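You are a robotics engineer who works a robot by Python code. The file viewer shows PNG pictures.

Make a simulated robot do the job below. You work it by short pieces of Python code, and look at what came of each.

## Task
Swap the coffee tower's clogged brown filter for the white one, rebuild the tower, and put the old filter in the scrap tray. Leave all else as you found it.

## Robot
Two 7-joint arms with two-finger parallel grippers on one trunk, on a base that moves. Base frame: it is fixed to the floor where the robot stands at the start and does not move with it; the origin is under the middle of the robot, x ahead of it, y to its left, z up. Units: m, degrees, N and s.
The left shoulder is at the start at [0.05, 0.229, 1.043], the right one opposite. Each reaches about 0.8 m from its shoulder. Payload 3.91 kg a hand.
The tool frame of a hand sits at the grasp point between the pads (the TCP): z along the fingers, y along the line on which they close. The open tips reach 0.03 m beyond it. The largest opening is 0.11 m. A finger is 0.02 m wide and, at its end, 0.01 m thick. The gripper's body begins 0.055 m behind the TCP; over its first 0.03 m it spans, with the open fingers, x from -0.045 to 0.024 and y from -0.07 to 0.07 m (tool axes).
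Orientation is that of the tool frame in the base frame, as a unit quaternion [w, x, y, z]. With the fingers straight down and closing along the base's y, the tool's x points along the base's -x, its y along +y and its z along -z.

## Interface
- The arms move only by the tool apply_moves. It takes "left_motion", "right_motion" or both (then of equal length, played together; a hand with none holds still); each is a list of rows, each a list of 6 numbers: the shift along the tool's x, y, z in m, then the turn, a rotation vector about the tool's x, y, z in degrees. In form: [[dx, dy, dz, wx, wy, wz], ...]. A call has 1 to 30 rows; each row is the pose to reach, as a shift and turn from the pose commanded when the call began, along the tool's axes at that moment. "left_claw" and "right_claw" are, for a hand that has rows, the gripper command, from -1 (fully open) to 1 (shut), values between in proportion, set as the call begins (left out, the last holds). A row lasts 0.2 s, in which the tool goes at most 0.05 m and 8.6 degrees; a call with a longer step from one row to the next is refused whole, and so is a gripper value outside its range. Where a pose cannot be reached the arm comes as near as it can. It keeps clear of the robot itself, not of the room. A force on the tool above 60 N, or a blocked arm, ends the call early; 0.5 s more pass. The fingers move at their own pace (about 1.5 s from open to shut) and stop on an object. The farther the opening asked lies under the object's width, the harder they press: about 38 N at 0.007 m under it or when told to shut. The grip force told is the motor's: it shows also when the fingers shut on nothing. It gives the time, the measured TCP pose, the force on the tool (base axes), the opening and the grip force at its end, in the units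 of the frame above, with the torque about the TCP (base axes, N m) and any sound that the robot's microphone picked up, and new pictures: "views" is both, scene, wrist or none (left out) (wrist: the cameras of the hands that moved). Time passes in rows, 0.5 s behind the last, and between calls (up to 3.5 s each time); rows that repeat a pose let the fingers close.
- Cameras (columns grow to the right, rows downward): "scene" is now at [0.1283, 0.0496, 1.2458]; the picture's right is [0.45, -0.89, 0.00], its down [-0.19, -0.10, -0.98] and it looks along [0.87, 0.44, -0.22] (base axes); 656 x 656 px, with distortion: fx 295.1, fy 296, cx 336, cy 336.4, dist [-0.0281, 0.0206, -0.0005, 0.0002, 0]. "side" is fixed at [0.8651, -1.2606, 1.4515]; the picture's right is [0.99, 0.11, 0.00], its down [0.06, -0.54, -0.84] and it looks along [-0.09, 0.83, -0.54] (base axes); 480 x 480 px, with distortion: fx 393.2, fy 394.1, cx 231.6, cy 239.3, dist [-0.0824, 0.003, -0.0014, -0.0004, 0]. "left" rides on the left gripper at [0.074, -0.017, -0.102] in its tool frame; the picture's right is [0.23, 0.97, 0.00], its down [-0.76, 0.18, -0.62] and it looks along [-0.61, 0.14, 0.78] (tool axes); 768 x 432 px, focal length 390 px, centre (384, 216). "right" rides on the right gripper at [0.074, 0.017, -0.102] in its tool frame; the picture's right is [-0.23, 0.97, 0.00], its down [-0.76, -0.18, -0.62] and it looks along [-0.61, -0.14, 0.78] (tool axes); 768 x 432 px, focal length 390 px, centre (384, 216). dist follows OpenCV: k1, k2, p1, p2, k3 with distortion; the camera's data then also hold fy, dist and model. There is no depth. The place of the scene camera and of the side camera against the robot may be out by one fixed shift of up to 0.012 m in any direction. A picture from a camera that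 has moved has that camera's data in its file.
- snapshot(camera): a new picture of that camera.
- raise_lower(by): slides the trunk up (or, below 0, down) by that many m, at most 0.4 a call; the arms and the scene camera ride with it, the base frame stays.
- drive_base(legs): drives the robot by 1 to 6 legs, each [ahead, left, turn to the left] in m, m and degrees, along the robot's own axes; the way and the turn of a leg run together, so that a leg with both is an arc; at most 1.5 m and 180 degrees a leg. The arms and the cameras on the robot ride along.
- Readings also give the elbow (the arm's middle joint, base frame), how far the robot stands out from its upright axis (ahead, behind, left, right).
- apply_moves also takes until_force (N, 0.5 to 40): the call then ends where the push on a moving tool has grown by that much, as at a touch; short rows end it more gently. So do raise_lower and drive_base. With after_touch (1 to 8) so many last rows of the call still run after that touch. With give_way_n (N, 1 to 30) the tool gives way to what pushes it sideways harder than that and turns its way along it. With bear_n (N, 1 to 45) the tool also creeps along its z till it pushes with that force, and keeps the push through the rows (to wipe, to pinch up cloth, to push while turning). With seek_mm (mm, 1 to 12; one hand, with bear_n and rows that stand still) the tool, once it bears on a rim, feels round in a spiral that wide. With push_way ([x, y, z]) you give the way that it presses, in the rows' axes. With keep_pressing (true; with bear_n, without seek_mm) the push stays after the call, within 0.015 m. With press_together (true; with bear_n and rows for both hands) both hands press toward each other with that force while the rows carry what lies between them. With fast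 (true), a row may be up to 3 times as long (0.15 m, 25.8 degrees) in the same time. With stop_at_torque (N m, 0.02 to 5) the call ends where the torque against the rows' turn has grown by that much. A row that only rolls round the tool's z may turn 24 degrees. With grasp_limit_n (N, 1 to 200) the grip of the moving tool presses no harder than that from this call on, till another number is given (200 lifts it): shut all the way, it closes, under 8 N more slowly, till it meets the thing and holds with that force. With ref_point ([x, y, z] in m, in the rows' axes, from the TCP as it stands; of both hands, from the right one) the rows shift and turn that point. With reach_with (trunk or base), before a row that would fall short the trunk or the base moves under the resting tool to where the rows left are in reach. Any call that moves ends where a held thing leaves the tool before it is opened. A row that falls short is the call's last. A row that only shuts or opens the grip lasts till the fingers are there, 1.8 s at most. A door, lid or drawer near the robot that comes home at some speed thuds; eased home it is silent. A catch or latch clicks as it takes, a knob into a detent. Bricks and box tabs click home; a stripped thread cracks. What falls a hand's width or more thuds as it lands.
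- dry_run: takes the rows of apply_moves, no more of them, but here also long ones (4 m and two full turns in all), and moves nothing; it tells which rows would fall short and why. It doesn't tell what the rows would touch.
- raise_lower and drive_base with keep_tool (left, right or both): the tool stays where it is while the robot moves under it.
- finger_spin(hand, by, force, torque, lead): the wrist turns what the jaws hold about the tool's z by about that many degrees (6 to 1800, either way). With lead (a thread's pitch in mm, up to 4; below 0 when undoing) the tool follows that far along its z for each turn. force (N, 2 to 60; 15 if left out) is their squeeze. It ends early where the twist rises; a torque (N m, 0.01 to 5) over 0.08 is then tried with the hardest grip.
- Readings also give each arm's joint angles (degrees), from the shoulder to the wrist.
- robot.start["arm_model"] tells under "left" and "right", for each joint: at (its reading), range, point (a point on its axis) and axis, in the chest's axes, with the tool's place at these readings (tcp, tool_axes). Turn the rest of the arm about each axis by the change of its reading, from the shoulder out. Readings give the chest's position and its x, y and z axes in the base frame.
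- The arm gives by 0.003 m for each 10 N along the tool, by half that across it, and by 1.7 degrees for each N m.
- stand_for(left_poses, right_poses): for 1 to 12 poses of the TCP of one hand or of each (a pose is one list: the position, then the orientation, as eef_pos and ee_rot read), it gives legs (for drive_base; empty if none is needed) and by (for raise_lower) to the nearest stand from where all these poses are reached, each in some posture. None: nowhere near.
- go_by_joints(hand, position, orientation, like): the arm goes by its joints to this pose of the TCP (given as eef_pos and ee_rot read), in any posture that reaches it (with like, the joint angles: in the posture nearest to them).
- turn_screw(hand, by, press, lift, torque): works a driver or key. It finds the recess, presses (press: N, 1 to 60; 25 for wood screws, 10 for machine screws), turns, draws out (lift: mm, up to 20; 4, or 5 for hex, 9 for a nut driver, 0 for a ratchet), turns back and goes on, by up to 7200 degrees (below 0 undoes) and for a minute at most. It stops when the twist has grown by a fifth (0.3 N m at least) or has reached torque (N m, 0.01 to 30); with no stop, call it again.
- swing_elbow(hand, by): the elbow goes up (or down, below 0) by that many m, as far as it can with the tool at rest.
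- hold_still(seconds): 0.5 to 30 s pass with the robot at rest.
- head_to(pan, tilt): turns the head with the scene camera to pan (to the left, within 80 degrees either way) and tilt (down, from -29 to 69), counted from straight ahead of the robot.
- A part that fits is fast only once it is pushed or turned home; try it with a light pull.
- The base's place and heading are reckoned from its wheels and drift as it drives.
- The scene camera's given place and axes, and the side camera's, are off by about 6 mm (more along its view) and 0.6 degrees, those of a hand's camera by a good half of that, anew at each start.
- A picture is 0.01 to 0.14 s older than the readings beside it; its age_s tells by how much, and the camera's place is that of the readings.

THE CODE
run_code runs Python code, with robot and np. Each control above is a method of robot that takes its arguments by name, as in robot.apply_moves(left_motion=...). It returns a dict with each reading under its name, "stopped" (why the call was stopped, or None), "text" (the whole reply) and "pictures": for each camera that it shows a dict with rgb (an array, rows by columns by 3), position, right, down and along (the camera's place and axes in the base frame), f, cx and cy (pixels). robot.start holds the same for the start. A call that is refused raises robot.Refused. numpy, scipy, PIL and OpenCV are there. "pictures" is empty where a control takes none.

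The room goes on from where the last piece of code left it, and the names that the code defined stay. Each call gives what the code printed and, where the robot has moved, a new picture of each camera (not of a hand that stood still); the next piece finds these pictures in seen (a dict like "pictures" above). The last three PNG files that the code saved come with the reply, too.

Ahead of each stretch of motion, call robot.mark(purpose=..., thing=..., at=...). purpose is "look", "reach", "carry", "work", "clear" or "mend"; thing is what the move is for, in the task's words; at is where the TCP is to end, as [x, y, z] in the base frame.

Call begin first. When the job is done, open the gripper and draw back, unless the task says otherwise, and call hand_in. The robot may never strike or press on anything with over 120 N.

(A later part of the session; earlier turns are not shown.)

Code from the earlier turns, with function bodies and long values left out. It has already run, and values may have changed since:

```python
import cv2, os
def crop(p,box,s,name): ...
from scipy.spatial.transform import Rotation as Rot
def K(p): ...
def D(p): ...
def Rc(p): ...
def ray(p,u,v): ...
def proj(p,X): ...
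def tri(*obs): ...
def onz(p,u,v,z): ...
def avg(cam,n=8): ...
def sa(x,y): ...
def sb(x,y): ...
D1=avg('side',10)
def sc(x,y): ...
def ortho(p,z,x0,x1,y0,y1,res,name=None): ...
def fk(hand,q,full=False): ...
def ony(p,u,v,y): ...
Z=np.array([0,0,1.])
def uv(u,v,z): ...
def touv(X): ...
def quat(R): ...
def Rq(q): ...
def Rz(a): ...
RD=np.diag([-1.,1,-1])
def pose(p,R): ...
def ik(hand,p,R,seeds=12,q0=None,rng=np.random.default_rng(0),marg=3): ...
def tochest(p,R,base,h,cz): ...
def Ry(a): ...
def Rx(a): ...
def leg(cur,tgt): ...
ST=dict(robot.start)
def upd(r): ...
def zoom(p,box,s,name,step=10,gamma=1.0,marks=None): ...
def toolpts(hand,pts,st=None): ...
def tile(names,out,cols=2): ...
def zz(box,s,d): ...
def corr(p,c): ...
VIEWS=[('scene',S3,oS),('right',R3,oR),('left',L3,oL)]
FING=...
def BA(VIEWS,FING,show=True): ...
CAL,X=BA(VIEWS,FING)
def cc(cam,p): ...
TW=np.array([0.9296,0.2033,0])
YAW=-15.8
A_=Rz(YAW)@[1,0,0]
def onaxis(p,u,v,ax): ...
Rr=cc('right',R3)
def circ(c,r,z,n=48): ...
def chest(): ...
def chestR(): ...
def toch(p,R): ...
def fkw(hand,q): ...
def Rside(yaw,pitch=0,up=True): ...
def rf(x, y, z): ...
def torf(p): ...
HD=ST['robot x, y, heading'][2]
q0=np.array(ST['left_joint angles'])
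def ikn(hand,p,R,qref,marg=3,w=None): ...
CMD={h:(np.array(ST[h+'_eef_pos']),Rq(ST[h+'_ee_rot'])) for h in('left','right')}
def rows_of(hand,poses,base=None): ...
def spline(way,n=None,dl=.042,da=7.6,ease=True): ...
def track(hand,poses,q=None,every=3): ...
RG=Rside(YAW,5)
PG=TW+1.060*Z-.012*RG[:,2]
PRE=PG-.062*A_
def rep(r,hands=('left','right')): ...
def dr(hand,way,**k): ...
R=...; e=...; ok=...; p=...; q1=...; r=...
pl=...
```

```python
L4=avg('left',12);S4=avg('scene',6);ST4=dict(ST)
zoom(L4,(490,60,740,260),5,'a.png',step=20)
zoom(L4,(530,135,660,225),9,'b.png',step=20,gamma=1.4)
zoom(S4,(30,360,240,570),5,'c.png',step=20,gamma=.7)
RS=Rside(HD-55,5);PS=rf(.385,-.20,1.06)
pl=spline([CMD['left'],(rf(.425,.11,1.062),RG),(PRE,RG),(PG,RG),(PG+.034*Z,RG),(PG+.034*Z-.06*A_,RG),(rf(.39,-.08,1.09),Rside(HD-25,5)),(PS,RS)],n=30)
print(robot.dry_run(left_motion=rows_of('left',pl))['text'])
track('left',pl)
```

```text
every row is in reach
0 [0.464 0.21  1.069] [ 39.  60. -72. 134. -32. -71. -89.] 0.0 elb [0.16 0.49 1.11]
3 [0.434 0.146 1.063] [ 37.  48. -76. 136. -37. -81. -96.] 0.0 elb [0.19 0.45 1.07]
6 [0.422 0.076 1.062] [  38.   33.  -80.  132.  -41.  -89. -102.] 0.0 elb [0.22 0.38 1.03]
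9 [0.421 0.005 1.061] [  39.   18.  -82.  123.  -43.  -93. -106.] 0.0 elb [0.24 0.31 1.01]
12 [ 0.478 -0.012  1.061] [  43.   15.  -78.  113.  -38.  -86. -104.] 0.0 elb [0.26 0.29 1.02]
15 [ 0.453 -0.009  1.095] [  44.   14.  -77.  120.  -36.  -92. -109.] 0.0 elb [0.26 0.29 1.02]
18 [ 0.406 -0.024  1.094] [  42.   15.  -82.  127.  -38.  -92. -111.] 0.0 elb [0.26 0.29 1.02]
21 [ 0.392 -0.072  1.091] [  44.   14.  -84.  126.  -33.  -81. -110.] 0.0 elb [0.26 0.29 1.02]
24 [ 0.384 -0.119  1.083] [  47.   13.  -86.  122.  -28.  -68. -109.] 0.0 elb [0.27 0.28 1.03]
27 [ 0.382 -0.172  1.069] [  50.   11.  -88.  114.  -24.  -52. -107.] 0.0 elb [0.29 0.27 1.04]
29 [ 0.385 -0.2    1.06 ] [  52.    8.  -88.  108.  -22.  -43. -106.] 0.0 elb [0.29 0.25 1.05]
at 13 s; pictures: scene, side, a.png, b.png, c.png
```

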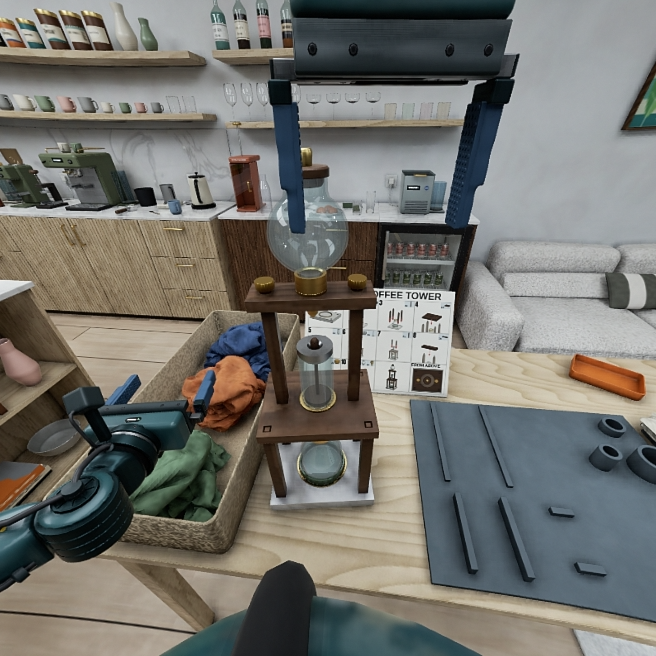

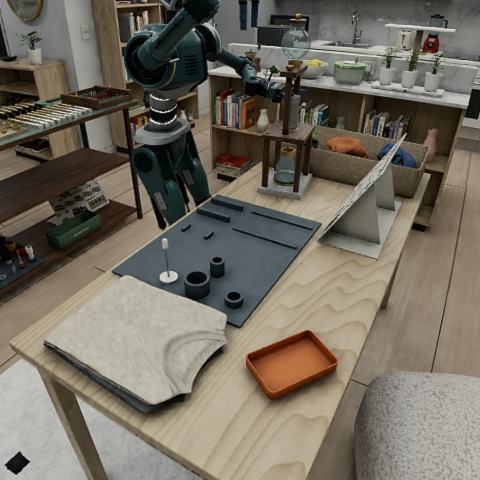

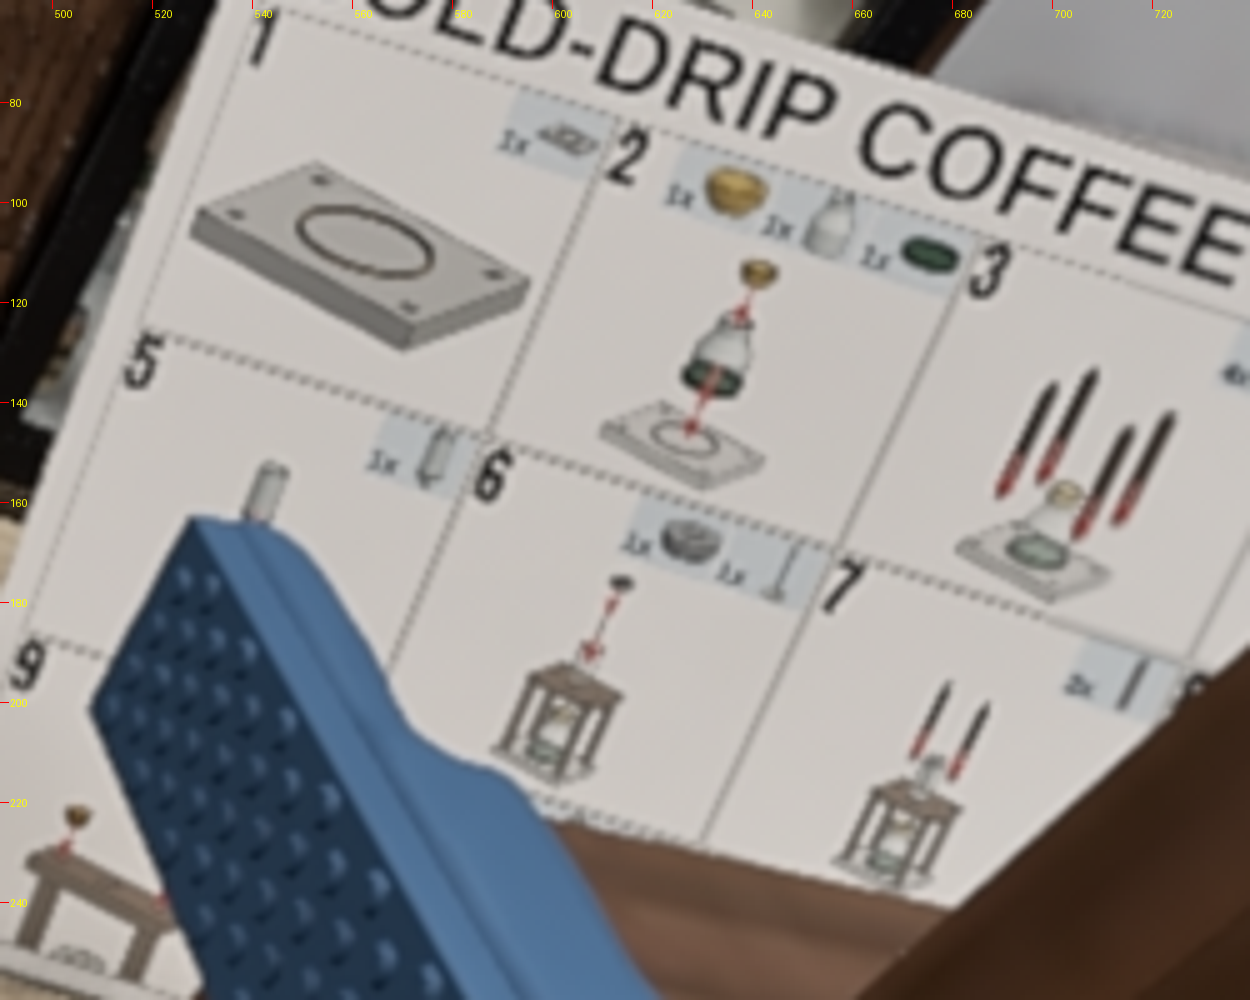

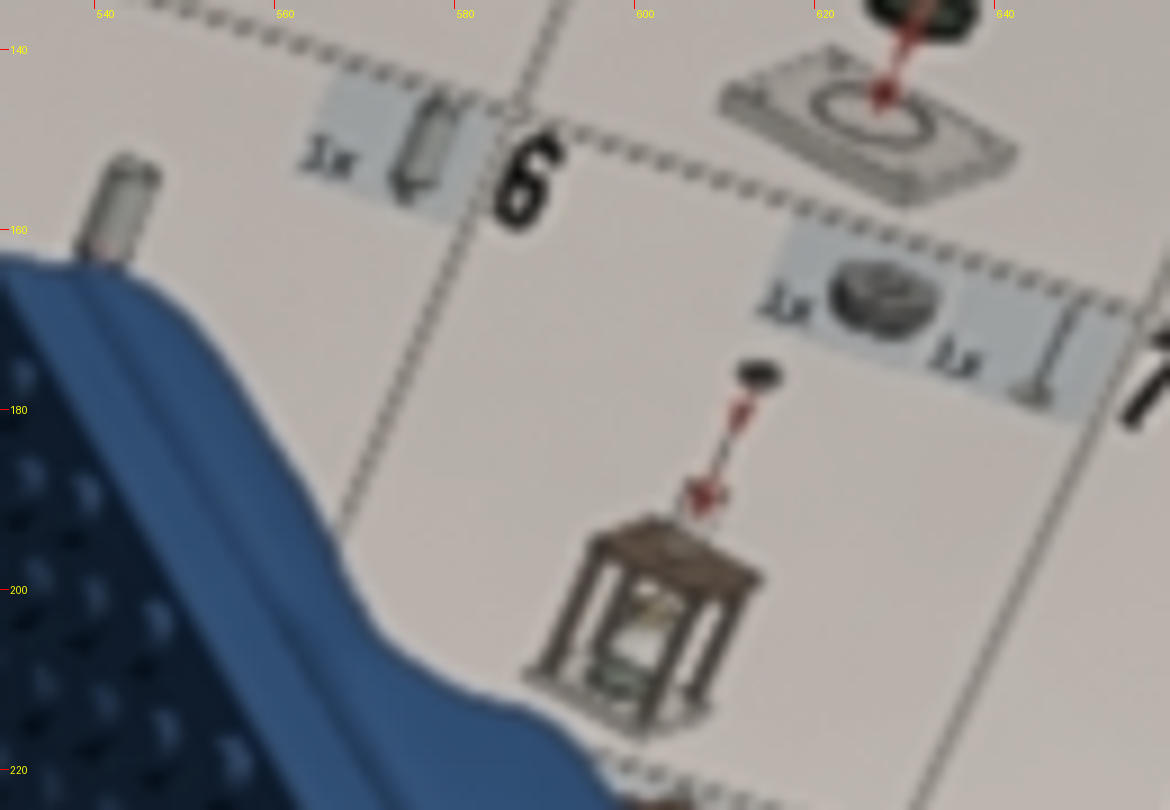

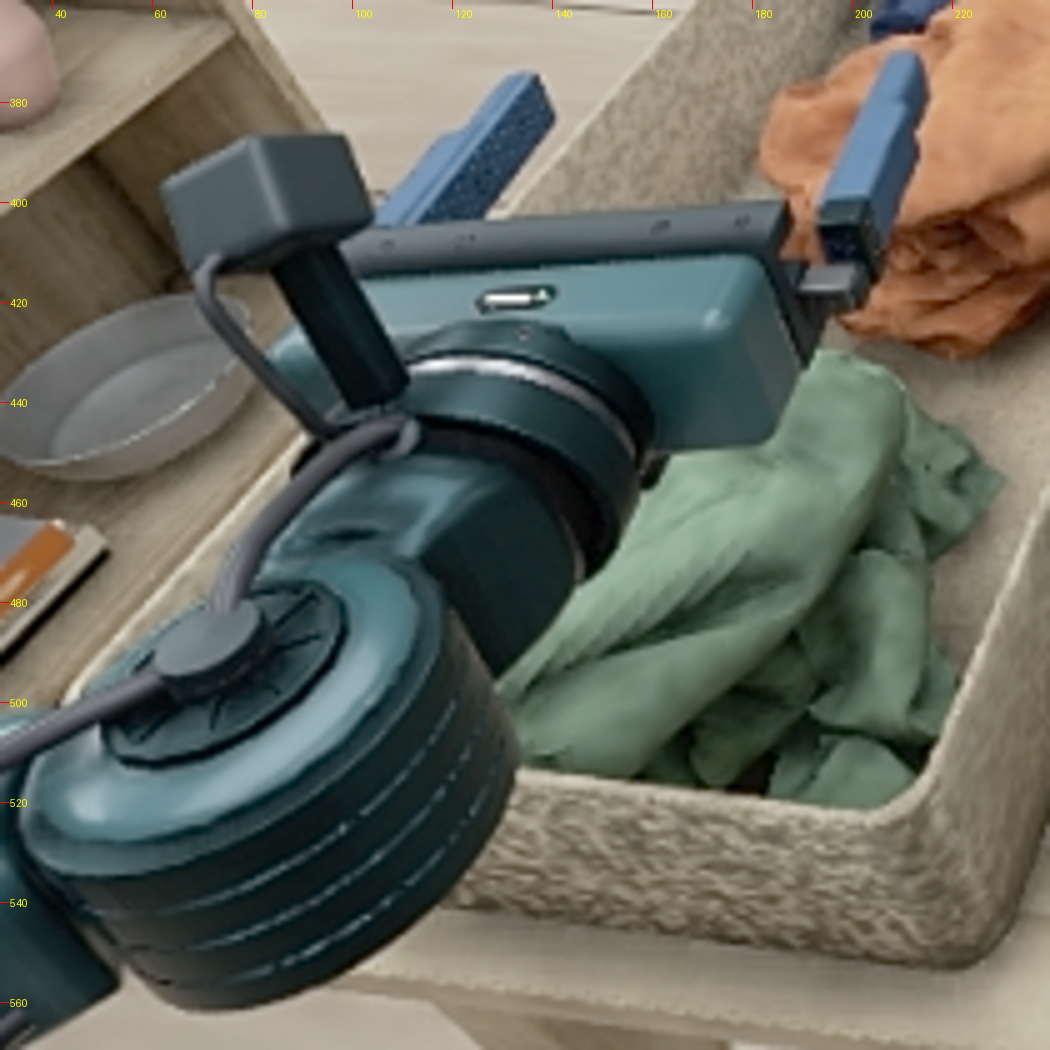

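```python
def Rdn(yaw):return Rz(HD+yaw)@RD
Dc=D1
WF=onz(Rr,12,56,0.785);print('white disc approx',WF,torf(WF))
for yw in(30,45):
    way=[(rf(.39,-.21,1.235),Rdn(yw)),(rf(.39,-.21,1.135),Rdn(yw)),(rf(.39,-.21,1.17),Rdn(yw)),(rf(.39,-.33,1.15),Rdn(yw-20)),(rf(.42,-.42,.82),Rdn(yw-40)),(np.r_[WF[:2],1.0],Rdn(-50)),(np.r_[WF[:2],.9],Rdn(-50))]
    pl=spline([CMD['right']]+way,n=30)
    print(robot.dry_run(right_motion=rows_of('right',pl))['text']);track('right',pl)
```

```text
white disc approx [ 0.6077 -0.4308  0.785 ] [ 0.33   -0.7032  0.785 ]
every row is in reach
0 [ 0.353 -0.086  1.357] [ 125.   26.  -77.   92.  -54.  114. -104.] 0.0 elb [ 0.28 -0.34  1.41]
3 [ 0.385 -0.192  1.284] [ 116.   45.  -78.  104.  -63.  113. -134.] 0.0 elb [ 0.26 -0.43  1.35]
6 [ 0.39  -0.21   1.155] [ 102.   54.  -84.  116.  -77.  101. -146.] 0.0 elb [ 0.25 -0.47  1.28]
9 [ 0.388 -0.278  1.162] [ 103.   64.  -84.  116.  -77.  103. -145.] 0.0 elb [ 0.2  -0.5   1.28]
12 [ 0.399 -0.361  1.08 ] [  95.   75.  -90.  112.  -87.   94. -148.] 0.0 elb [ 0.15 -0.52  1.25]
15 [ 0.407 -0.381  0.947] [  81.   74.  -98.  105.  -97.   74. -146.] 0.0 elb [ 0.15 -0.52  1.22]
18 [ 0.419 -0.416  0.821] [  67.   65. -103.   86.  -98.   56. -146.] 0.0 elb [ 0.19 -0.5   1.18]
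21 [ 0.396 -0.53   0.877] [  71.   77. -100.   81.  -90.   62. -151.] 0.0 elb [ 0.13 -0.53  1.21]
24 [ 0.357 -0.636  0.951] [  77.   86.  -95.   71.  -85.   72. -160.] 0.0 elb [ 0.09 -0.54  1.23]
27 [ 0.33  -0.703  0.967] [  77.   86.  -94.   56.  -81.   75. -161.] 0.0 elb [ 0.09 -0.54  1.23]
29 [ 0.33  -0.703  0.9  ] [  67.   80.  -98.   49.  -72.   65. -165.] 0.0 elb [ 0.12 -0.53  1.21]
every row is in reach
0 [ 0.353 -0.087  1.36 ] [ 126.   26.  -77.   91.  -54.  114. -106.] 0.0 elb [ 0.28 -0.35  1.41]
3 [ 0.384 -0.19   1.294] [ 118.   44.  -79.  102.  -62.  114. -143.] 0.0 elb [ 0.26 -0.43  1.35]
6 [ 0.39 -0.21  1.18] [ 105.   53.  -83.  114.  -74.  103. -161.] 0.0 elb [ 0.25 -0.46  1.3 ]
9 [ 0.388 -0.259  1.164] [ 104.   61.  -84.  116.  -76.  103. -159.] 0.0 elb [ 0.21 -0.49  1.28]
12 [ 0.398 -0.358  1.093] [  96.   75.  -90.  112.  -86.   95. -163.] 0.0 elb [ 0.15 -0.52  1.25]
15 [ 0.407 -0.381  0.954] [  82.   74.  -99.  106.  -97.   75. -161.] 0.0 elb [ 0.15 -0.52  1.22]
18 [ 0.419 -0.416  0.821] [  68.   65. -104.   86.  -98.   56. -161.] 0.0 elb [ 0.19 -0.5   1.18]
21 [ 0.397 -0.528  0.876] [  71.   77. -100.   81.  -90.   61. -161.] 0.0 elb [ 0.13 -0.53  1.21]
24 [ 0.356 -0.639  0.953] [  77.   87.  -96.   71.  -84.   73. -165.] 0.0 elb [ 0.09 -0.54  1.23]
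27 [ 0.33  -0.703  0.97 ] [  78.   86.  -95.   56.  -81.   76. -161.] 0.0 elb [ 0.09 -0.54  1.23]
29 [ 0.33  -0.703  0.9  ] [  68.   80.  -99.   49.  -72.   65. -165.] 0.0 elb [ 0.12 -0.53  1.21]
at 13 s; pictures: scene, side
```

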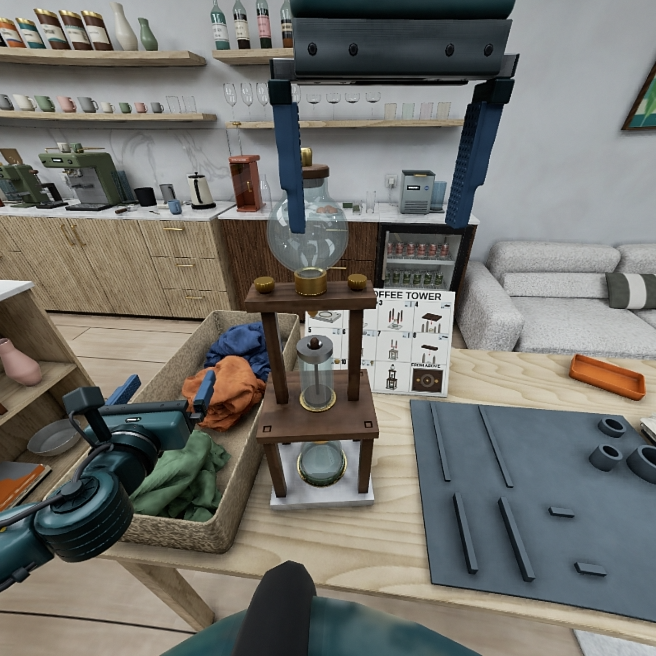

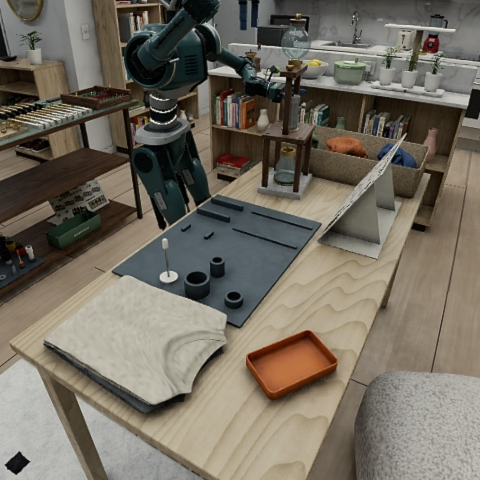

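```python
def claw(w):return float(np.clip(1-2*w/.11,-1,1))
def go(left=None,right=None,lw=None,rw=None,n=None,raw=False,hold=0,dl=.042,da=7.6,ease=True,**k):
    ways={h:w for h,w in(('left',left),('right',right)) if w is not None}
    if raw:pls=ways
    else:
        m=n or max(len(spline([CMD[h]]+w,dl=dl,da=da,ease=ease)) for h,w in ways.items())
        pls={h:spline([CMD[h]]+w,n=m,dl=dl,da=da,ease=ease) for h,w in ways.items()}
    pls={h:list(pl)+[pl[-1]]*hold for h,pl in pls.items()}
    a={h+'_motion':rows_of(h,pl) for h,pl in pls.items()}
    if lw is not None:a['left_claw']=claw(lw)
    if rw is not None:a['right_claw']=claw(rw)
    r=upd(robot.apply_moves(**a,**k))
    for h,pl in pls.items():
        CMD[h]=pl[-1] if r['stopped'] is None else (np.array(r[h+'_eef_pos']),Rq(r[h+'_ee_rot']))
    rep(r,tuple(pls));return r
robot.mark(purpose='reach',thing='glass chamber with the brown filter',at=[float(x) for x in PG])
r=go(left=[(rf(.425,.11,1.062),RG),(PRE,RG)],right=[(rf(.39,-.21,1.235),Rdn(45))],lw=.071,rw=.08)
```

```text
t 15.0 stopped=None
 left pos [0.8579 0.2237 1.0616] rf [ 0.42  -0.01   1.062] w 0.0708 grip 0.0 F [-0.6, 0.1, -0.5] T [0.01, -0.03, -0.02] q [  39.   15.  -82.  121.  -43.  -94. -106.]
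   err mm [-0.5  0.3  0.6] deg [ 0.12 -0.11  0.18]
 right pos [0.7811 0.0352 1.2341] rf [ 0.389 -0.211  1.234] w 0.0797 grip 0.1 F [-0.5, 0.4, 0.2] T [-0.02, 0.0, -0.04] q [ 119.   50.  -91.  109.  -65.  104. -164.]
   err mm [ 0.8  0.2 -0.9] deg [ 0.03 -0.11  0.34]
 chest [0.4519, 0.3303, 1.2428] left joints allow a turn about the tool's z of: [150.0, -140.0] | right joints allow a turn about the tool's z of: [350.0, -10.0]
at 15 s; pictures: scene, right, left, side
```

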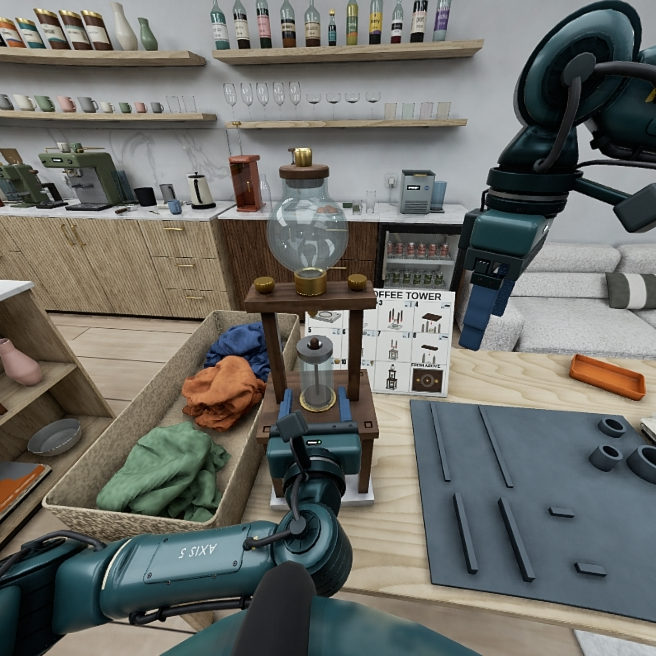

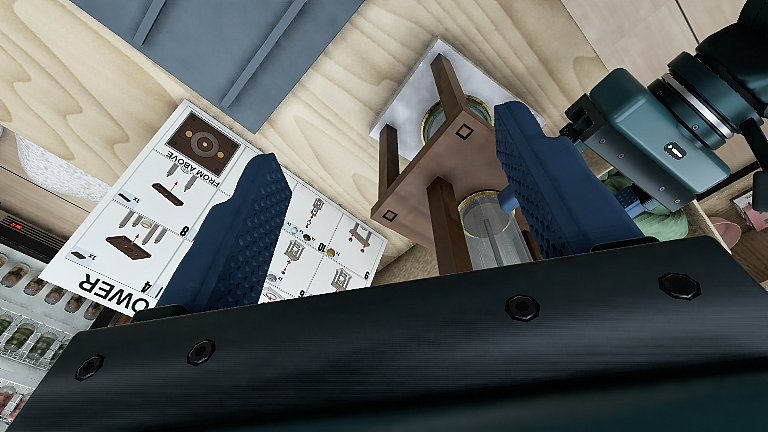

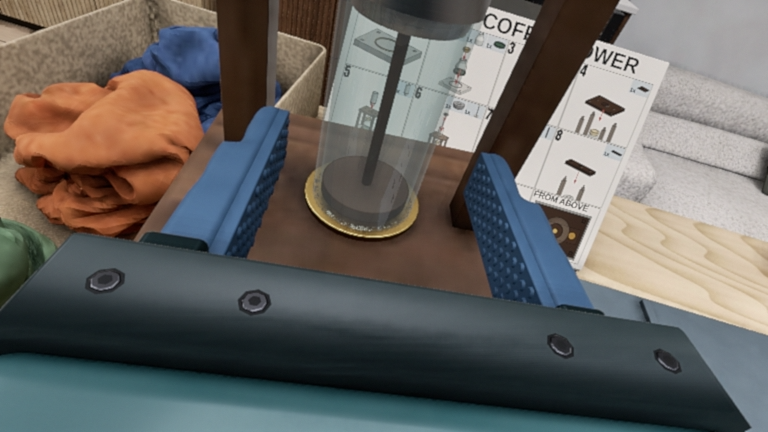

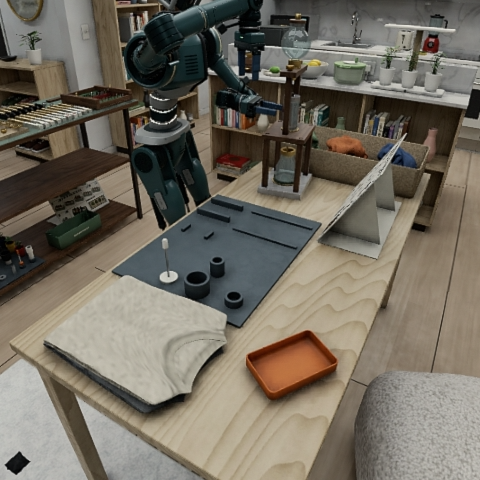

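```python
L5=avg('left',10);R5=avg('right',10);S5=avg('scene',6);ST5=dict(ST)
M=np.vstack([circ(TW,.028,1.1174),circ(TW,.028,1.104),circ(TW,.033,.998),circ(TW,.023,1.0075),[TW+z*Z for z in np.arange(1.0075,1.11,.01)],[X[k] for k in X]])
zoom(L5,(210,0,560,260),3,'a.png',step=20,gamma=.8,marks=proj(cc('left',L5),M))
zoom(R5,(360,100,560,280),6,'b.png',step=20,gamma=.8,marks=proj(cc('right',R5),M))
zoom(R5,(280,190,400,300),9,'c.png',step=20)
```

```text
at 15 s; pictures: a.png, b.png, c.png
```

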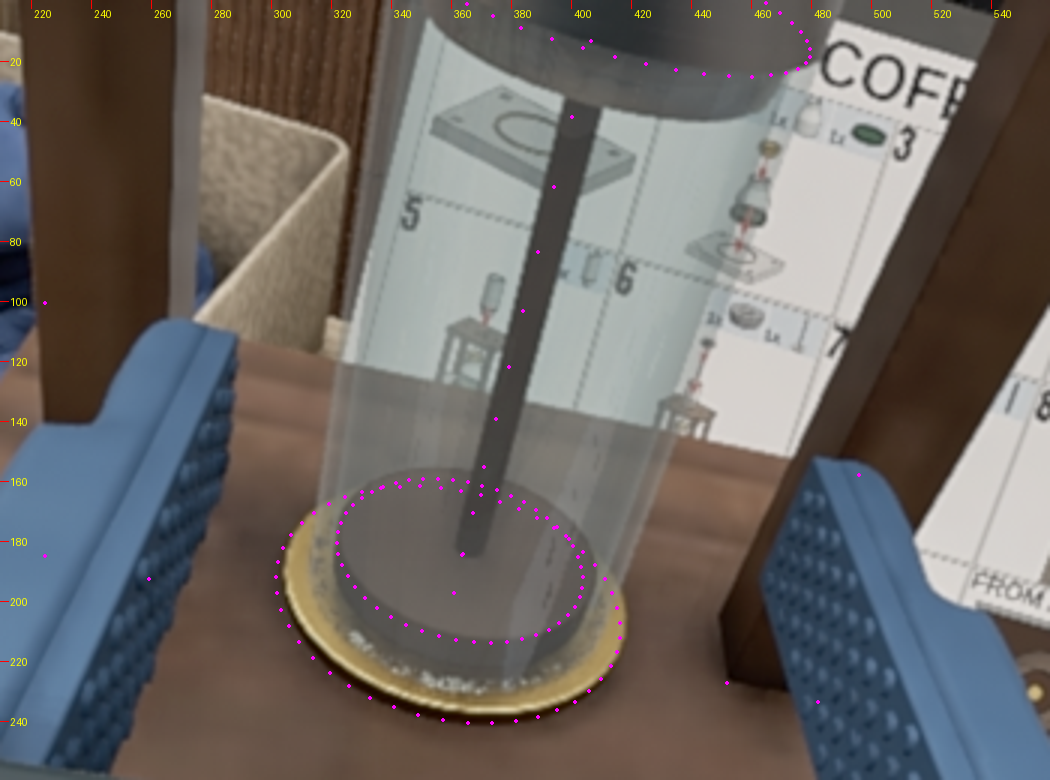

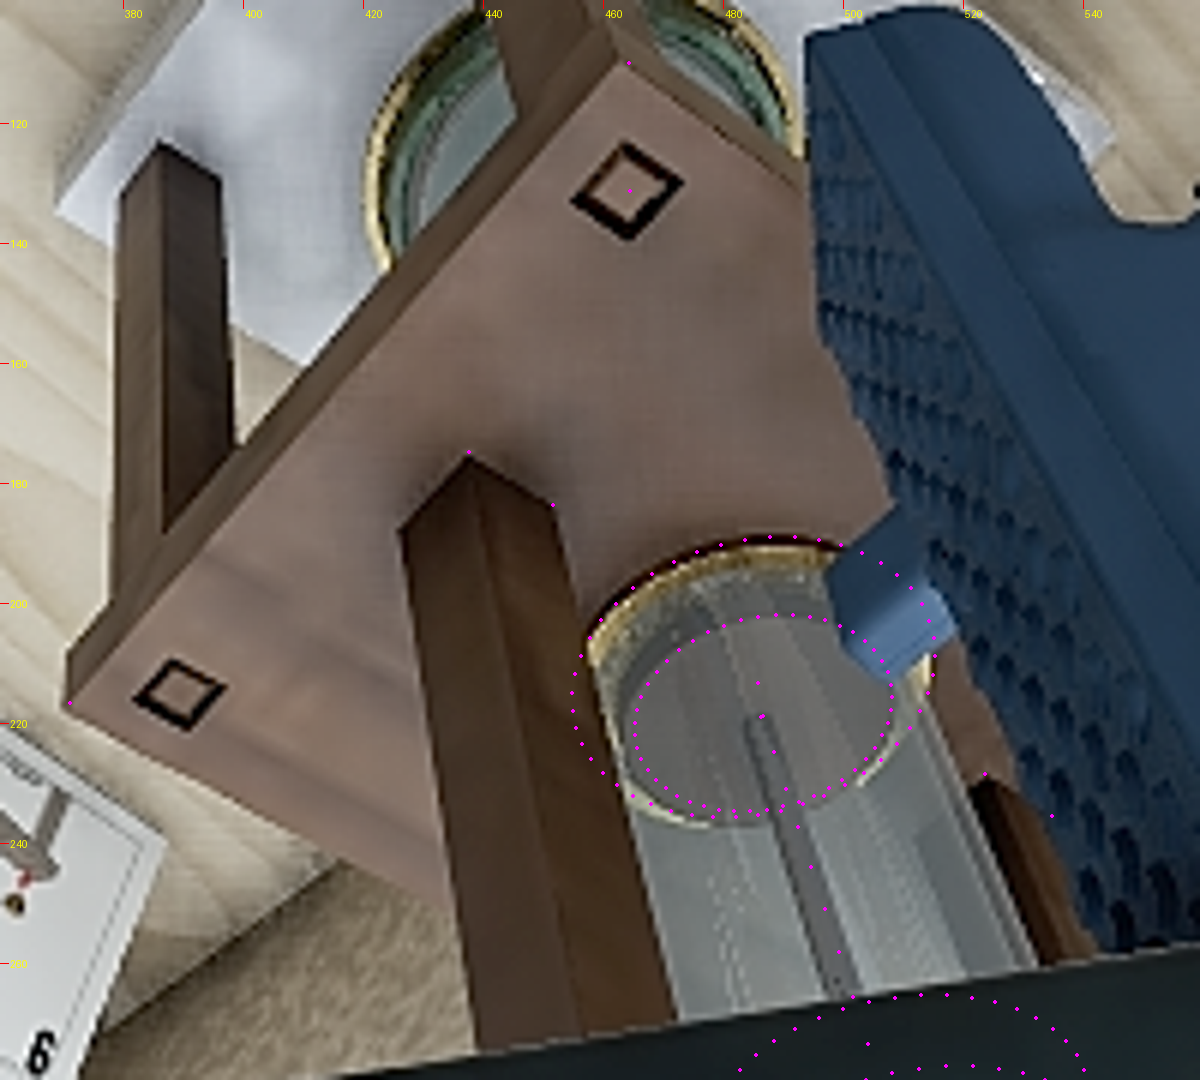

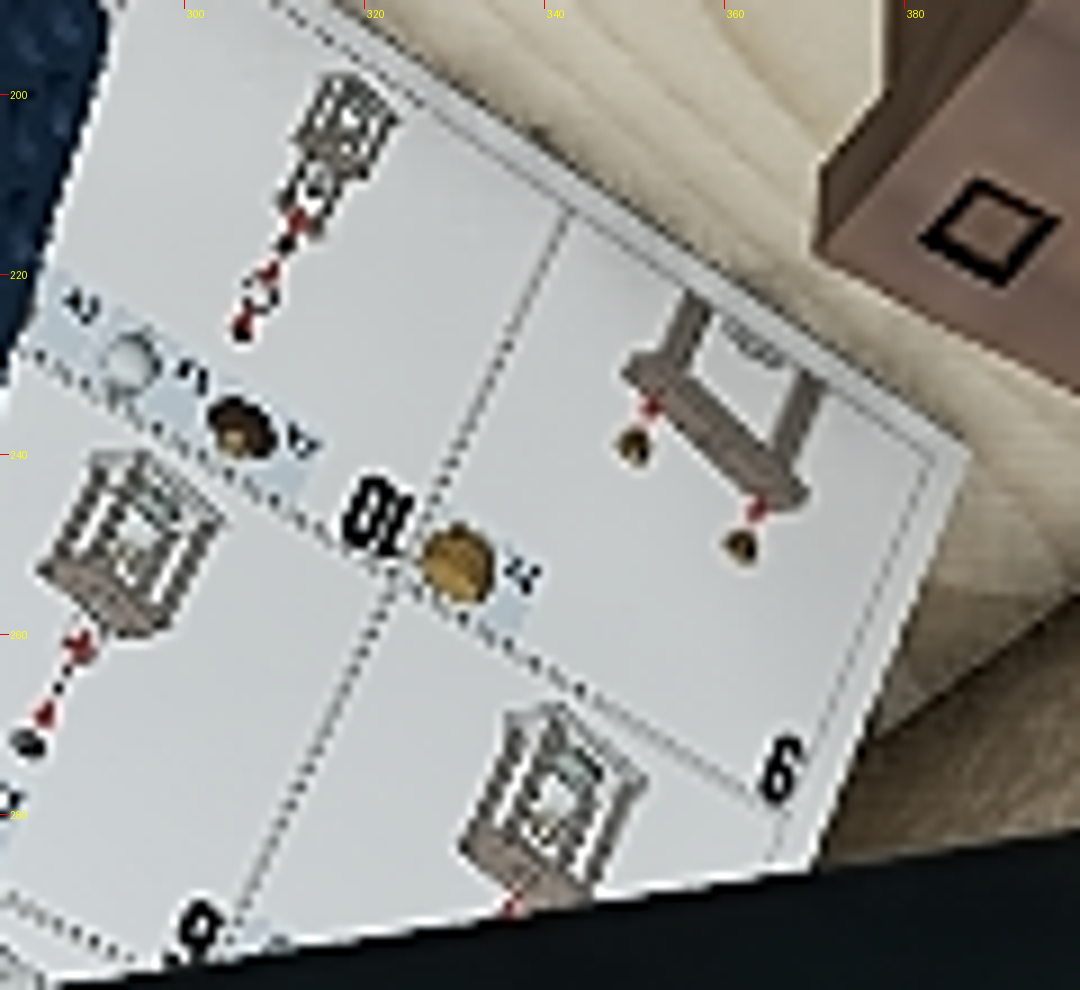

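```python
VIEWS+=[('left',L5,zz((210,0),3,dict(ring=(461,588),stem=(470,552),poRl=(727,677)))),('right',R5,zz((360,100),6,dict(sqFR=(627,190),dFR=(627,64),dBR=(66,706),poRr=(469,456),poRl=(553,508),stem=(757,719),poLr=(988,774))))]
CAL,X=BA(VIEWS,FING)
for k in('ring','stem','lid','ftop'):print(k,X[k])
TW=np.r_[np.mean([X[k][:2] for k in('ring','stem','lid')],0),0];print(TW)
# lateral place of the stem as the left camera itself sees it
print(onaxis(cc('left',L5),*zz((210,0),3,{0:(470,552)})[0],TW),onaxis(cc('left',L5),*zz((210,0),3,{0:(582,105)})[0],TW))
PG=TW+1.060*Z-.012*RG[:,2]
r=go(left=[(PG,RG)],dl=.022)
r=go(left=[CMD['left']],raw=True,lw=0,grasp_limit_n=28,hold=2)
```

```text
rms 0.5519251908660766 
 [[ 0.0041  0.0112 -0.0055  0.0023 -0.0055 -0.0095]
 [ 0.     -0.0003  0.002   0.0062 -0.0001  0.0017]
 [ 0.001   0.0007  0.0006 -0.0003 -0.0001  0.0006]] [0.0097 0.0007 0.0294]
ring [0.9285 0.2027 1.0004]
stem [0.9302 0.2021 1.008 ]
lid [0.9295 0.2029 1.1183]
ftop [0.9299 0.2027 1.1285]
[0.9294 0.2026 0.    ]
(np.float64(1.0086019367569206), -0.0003409916219094996) (np.float64(1.0893893015548575), -0.00012493508378031906)
t 16.2 stopped=None
 left pos [0.9185 0.2085 1.0607] rf [ 0.482 -0.01   1.061] w 0.0708 grip 0.0 F [0.5, -0.7, -0.5] T [-0.02, 0.0, 0.01] q [  43.   15.  -77.  112.  -37.  -85. -104.]
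   err mm [ 0.6  2.7 -0.3] deg [ 0.03 -0.1   0.1 ]
 chest [0.452, 0.3301, 1.2427] left joints allow a turn about the tool's z of: [150.0, -140.0]
t 17.6 stopped=None
 left pos [0.9183 0.2069 1.0617] rf [ 0.482 -0.012  1.062] w 0.0568 grip 25.3 F [-0.4, -0.9, 0.0] T [0.01, -0.03, -0.02] q [  43.   15.  -77.  112.  -37.  -85. -104.]
   err mm [0.4 1.1 0.7] deg [ 0.04 -0.01 -0.07]
 chest [0.4519, 0.33, 1.2427] left joints allow a turn about the tool's z of: [150.0, -140.0]
at 18 s; pictures: scene, left, side
```

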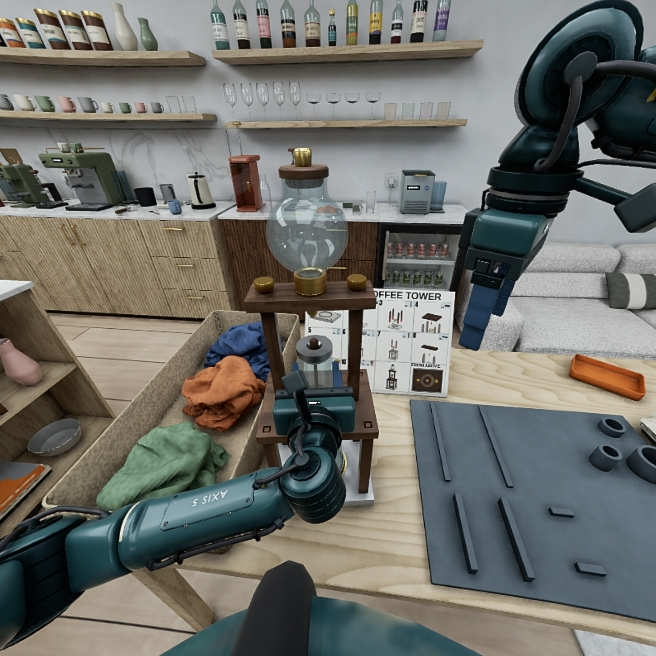

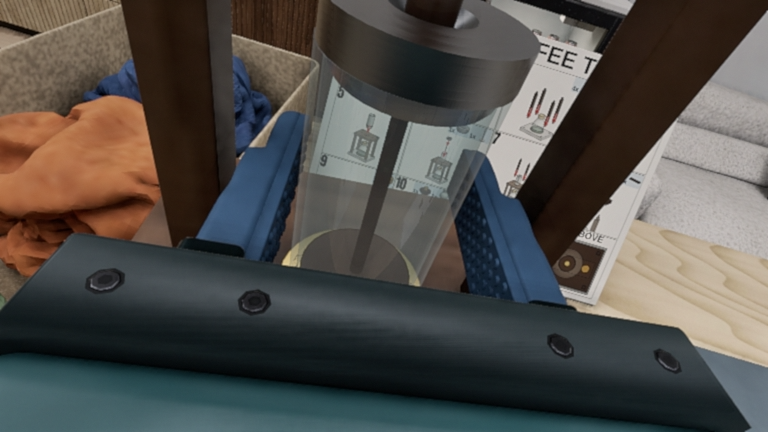

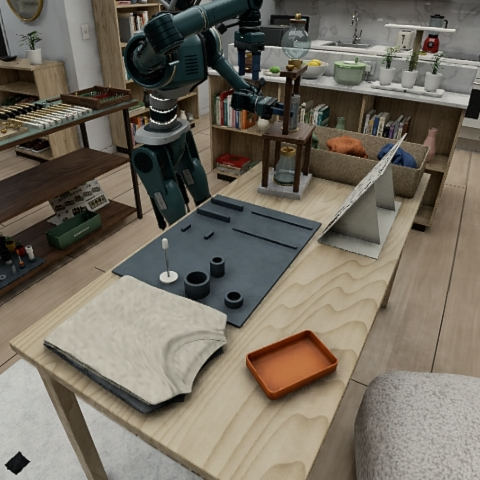

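```python
L6=avg('left',6);R6=avg('right',6);S6=avg('scene',6);ST6=dict(ST)
SEAT=(np.array(ST['left_eef_pos']),Rq(ST['left_ee_rot']));SEATC=CMD['left']
robot.mark(purpose='carry',thing='glass chamber with the brown filter',at=[float(x) for x in PS])
r=go(left=[(PG+.032*Z,RG)],n=7,until_force=7)
L7=avg('left',6);R7=avg('right',10);S7=avg('scene',6);ST7=dict(ST)
zoom(R6,(420,160,560,280),5,'t1.png',step=20,gamma=.8);zoom(R7,(420,160,560,280),5,'t2.png',step=20,gamma=.8);tile(['t1.png','t2.png'],'a.png')
zoom(S6,(240,265,390,445),4,'t1.png',step=20,gamma=.8);zoom(S7,(240,265,390,445),4,'t2.png',step=20,gamma=.8);tile(['t1.png','t2.png'],'b.png')
os.remove('t1.png');os.remove('t2.png')
D7=avg('side',12);zoom(D7,(262,70,322,150),12,'c.png',gamma=.7)
```

```text
t 19.5 stopped=None
 left pos [0.9187 0.2051 1.0926] rf [ 0.484 -0.012  1.093] w 0.0568 grip 25.1 F [0.1, -0.7, -4.4] T [0.02, 0.03, 0.04] q [  46.   14.  -75.  115.  -34.  -88. -108.]
   err mm [ 0.8 -0.7 -0.4] deg [0.08 0.22 0.1 ]
 chest [0.451, 0.329, 1.2408] left joints allow a turn about the tool's z of: [150.0, -130.0]
at 19 s; pictures: scene, left, side, a.png, b.png, c.png
```

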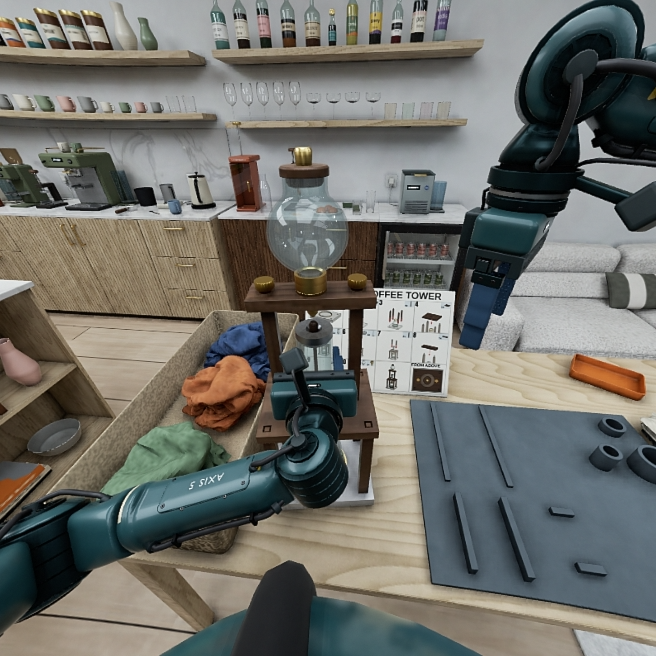

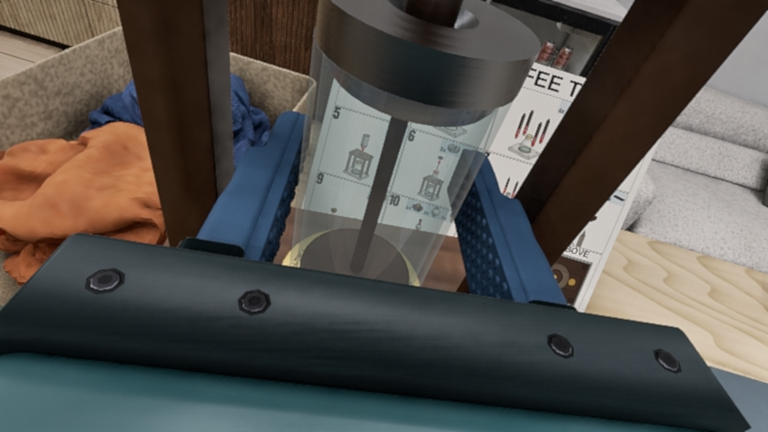

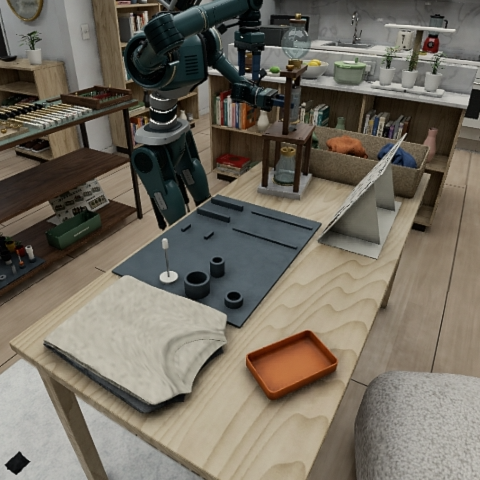

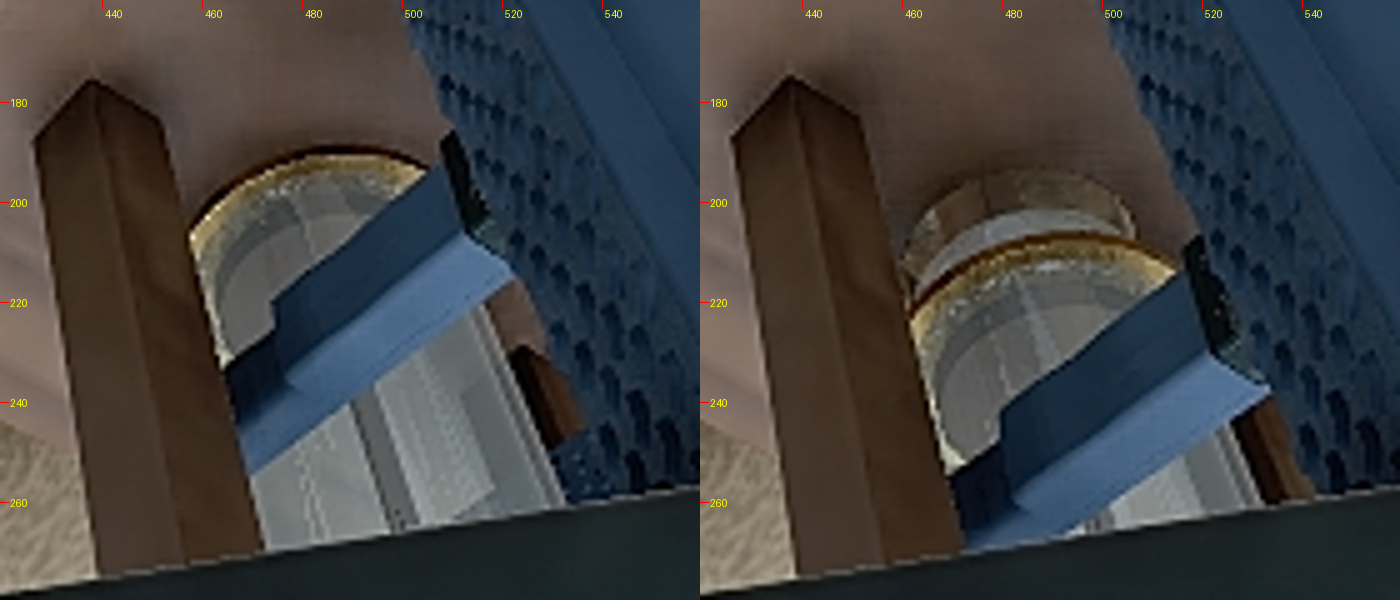

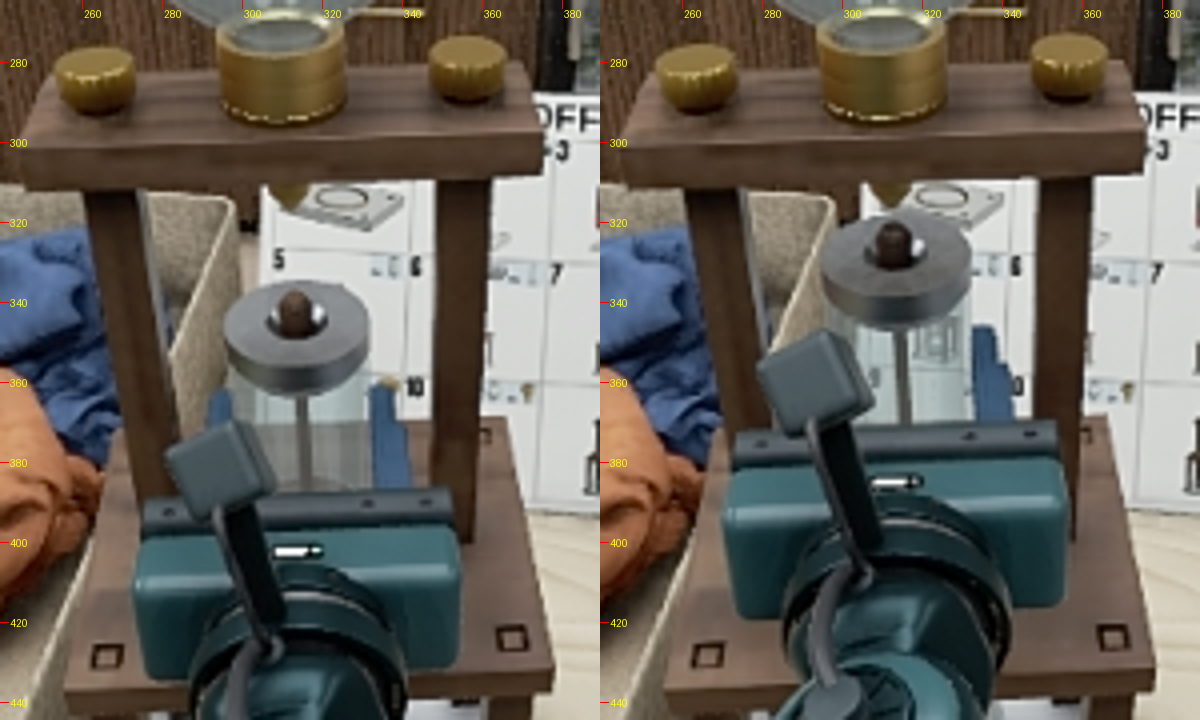

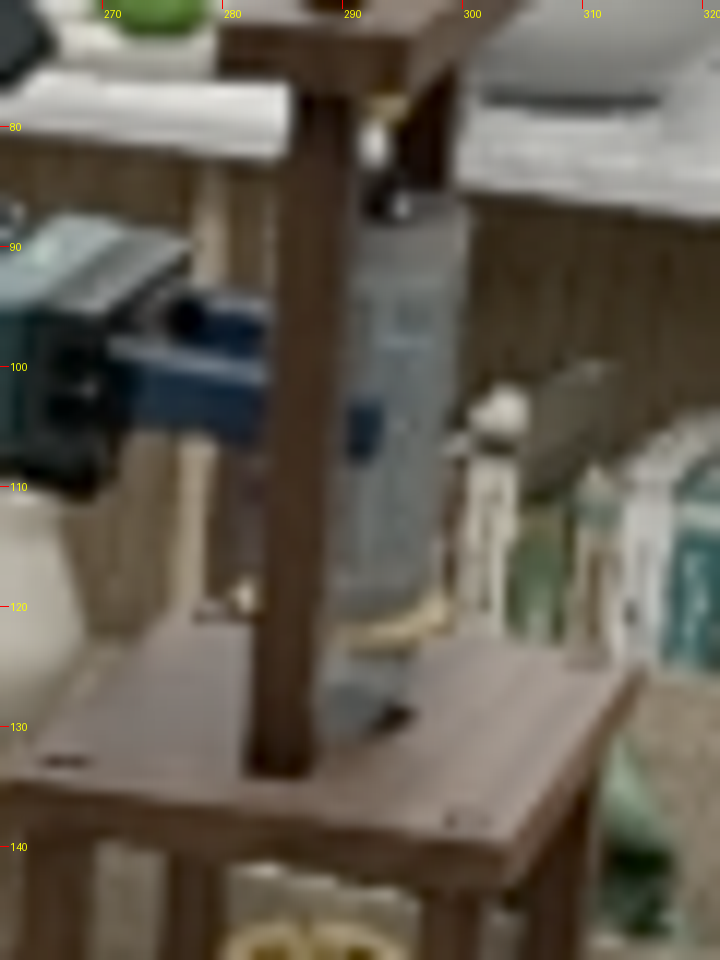

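```python
R7=avg('right',25);D7=avg('side',30)
Rr7=cc('right',R7)
zoom(R7,(450,180,530,250),14,'a.png',gamma=.8)
M=np.vstack([circ(TW,.033,1.030),circ(TW,.027,.995,64)])
zoom(R7,(450,180,530,250),14,'b.png',gamma=.8,marks=proj(Rr7,M))
zoom(D7,(272,108,312,142),28,'c.png',gamma=.8,step=5)
for q in[(485,193.5),(488,201.5),(490,206)]:
    for z in(.995,1.0,1.005,1.01):
        pt=onz(Rr7,*q,z);print(q,z,np.round(np.linalg.norm((pt-TW)[:2]),4))
```

```text
(485, 193.5) 0.995 0.024
(485, 193.5) 1.0 0.0278
(485, 193.5) 1.005 0.0316
(485, 193.5) 1.01 0.0354
(488, 201.5) 0.995 0.0135
(488, 201.5) 1.0 0.017
(488, 201.5) 1.005 0.0207
(488, 201.5) 1.01 0.0245
(490, 206) 0.995 0.0092
(490, 206) 1.0 0.0117
(490, 206) 1.005 0.0149
(490, 206) 1.01 0.0185
at 19 s; pictures: a.png, b.png, c.png
```

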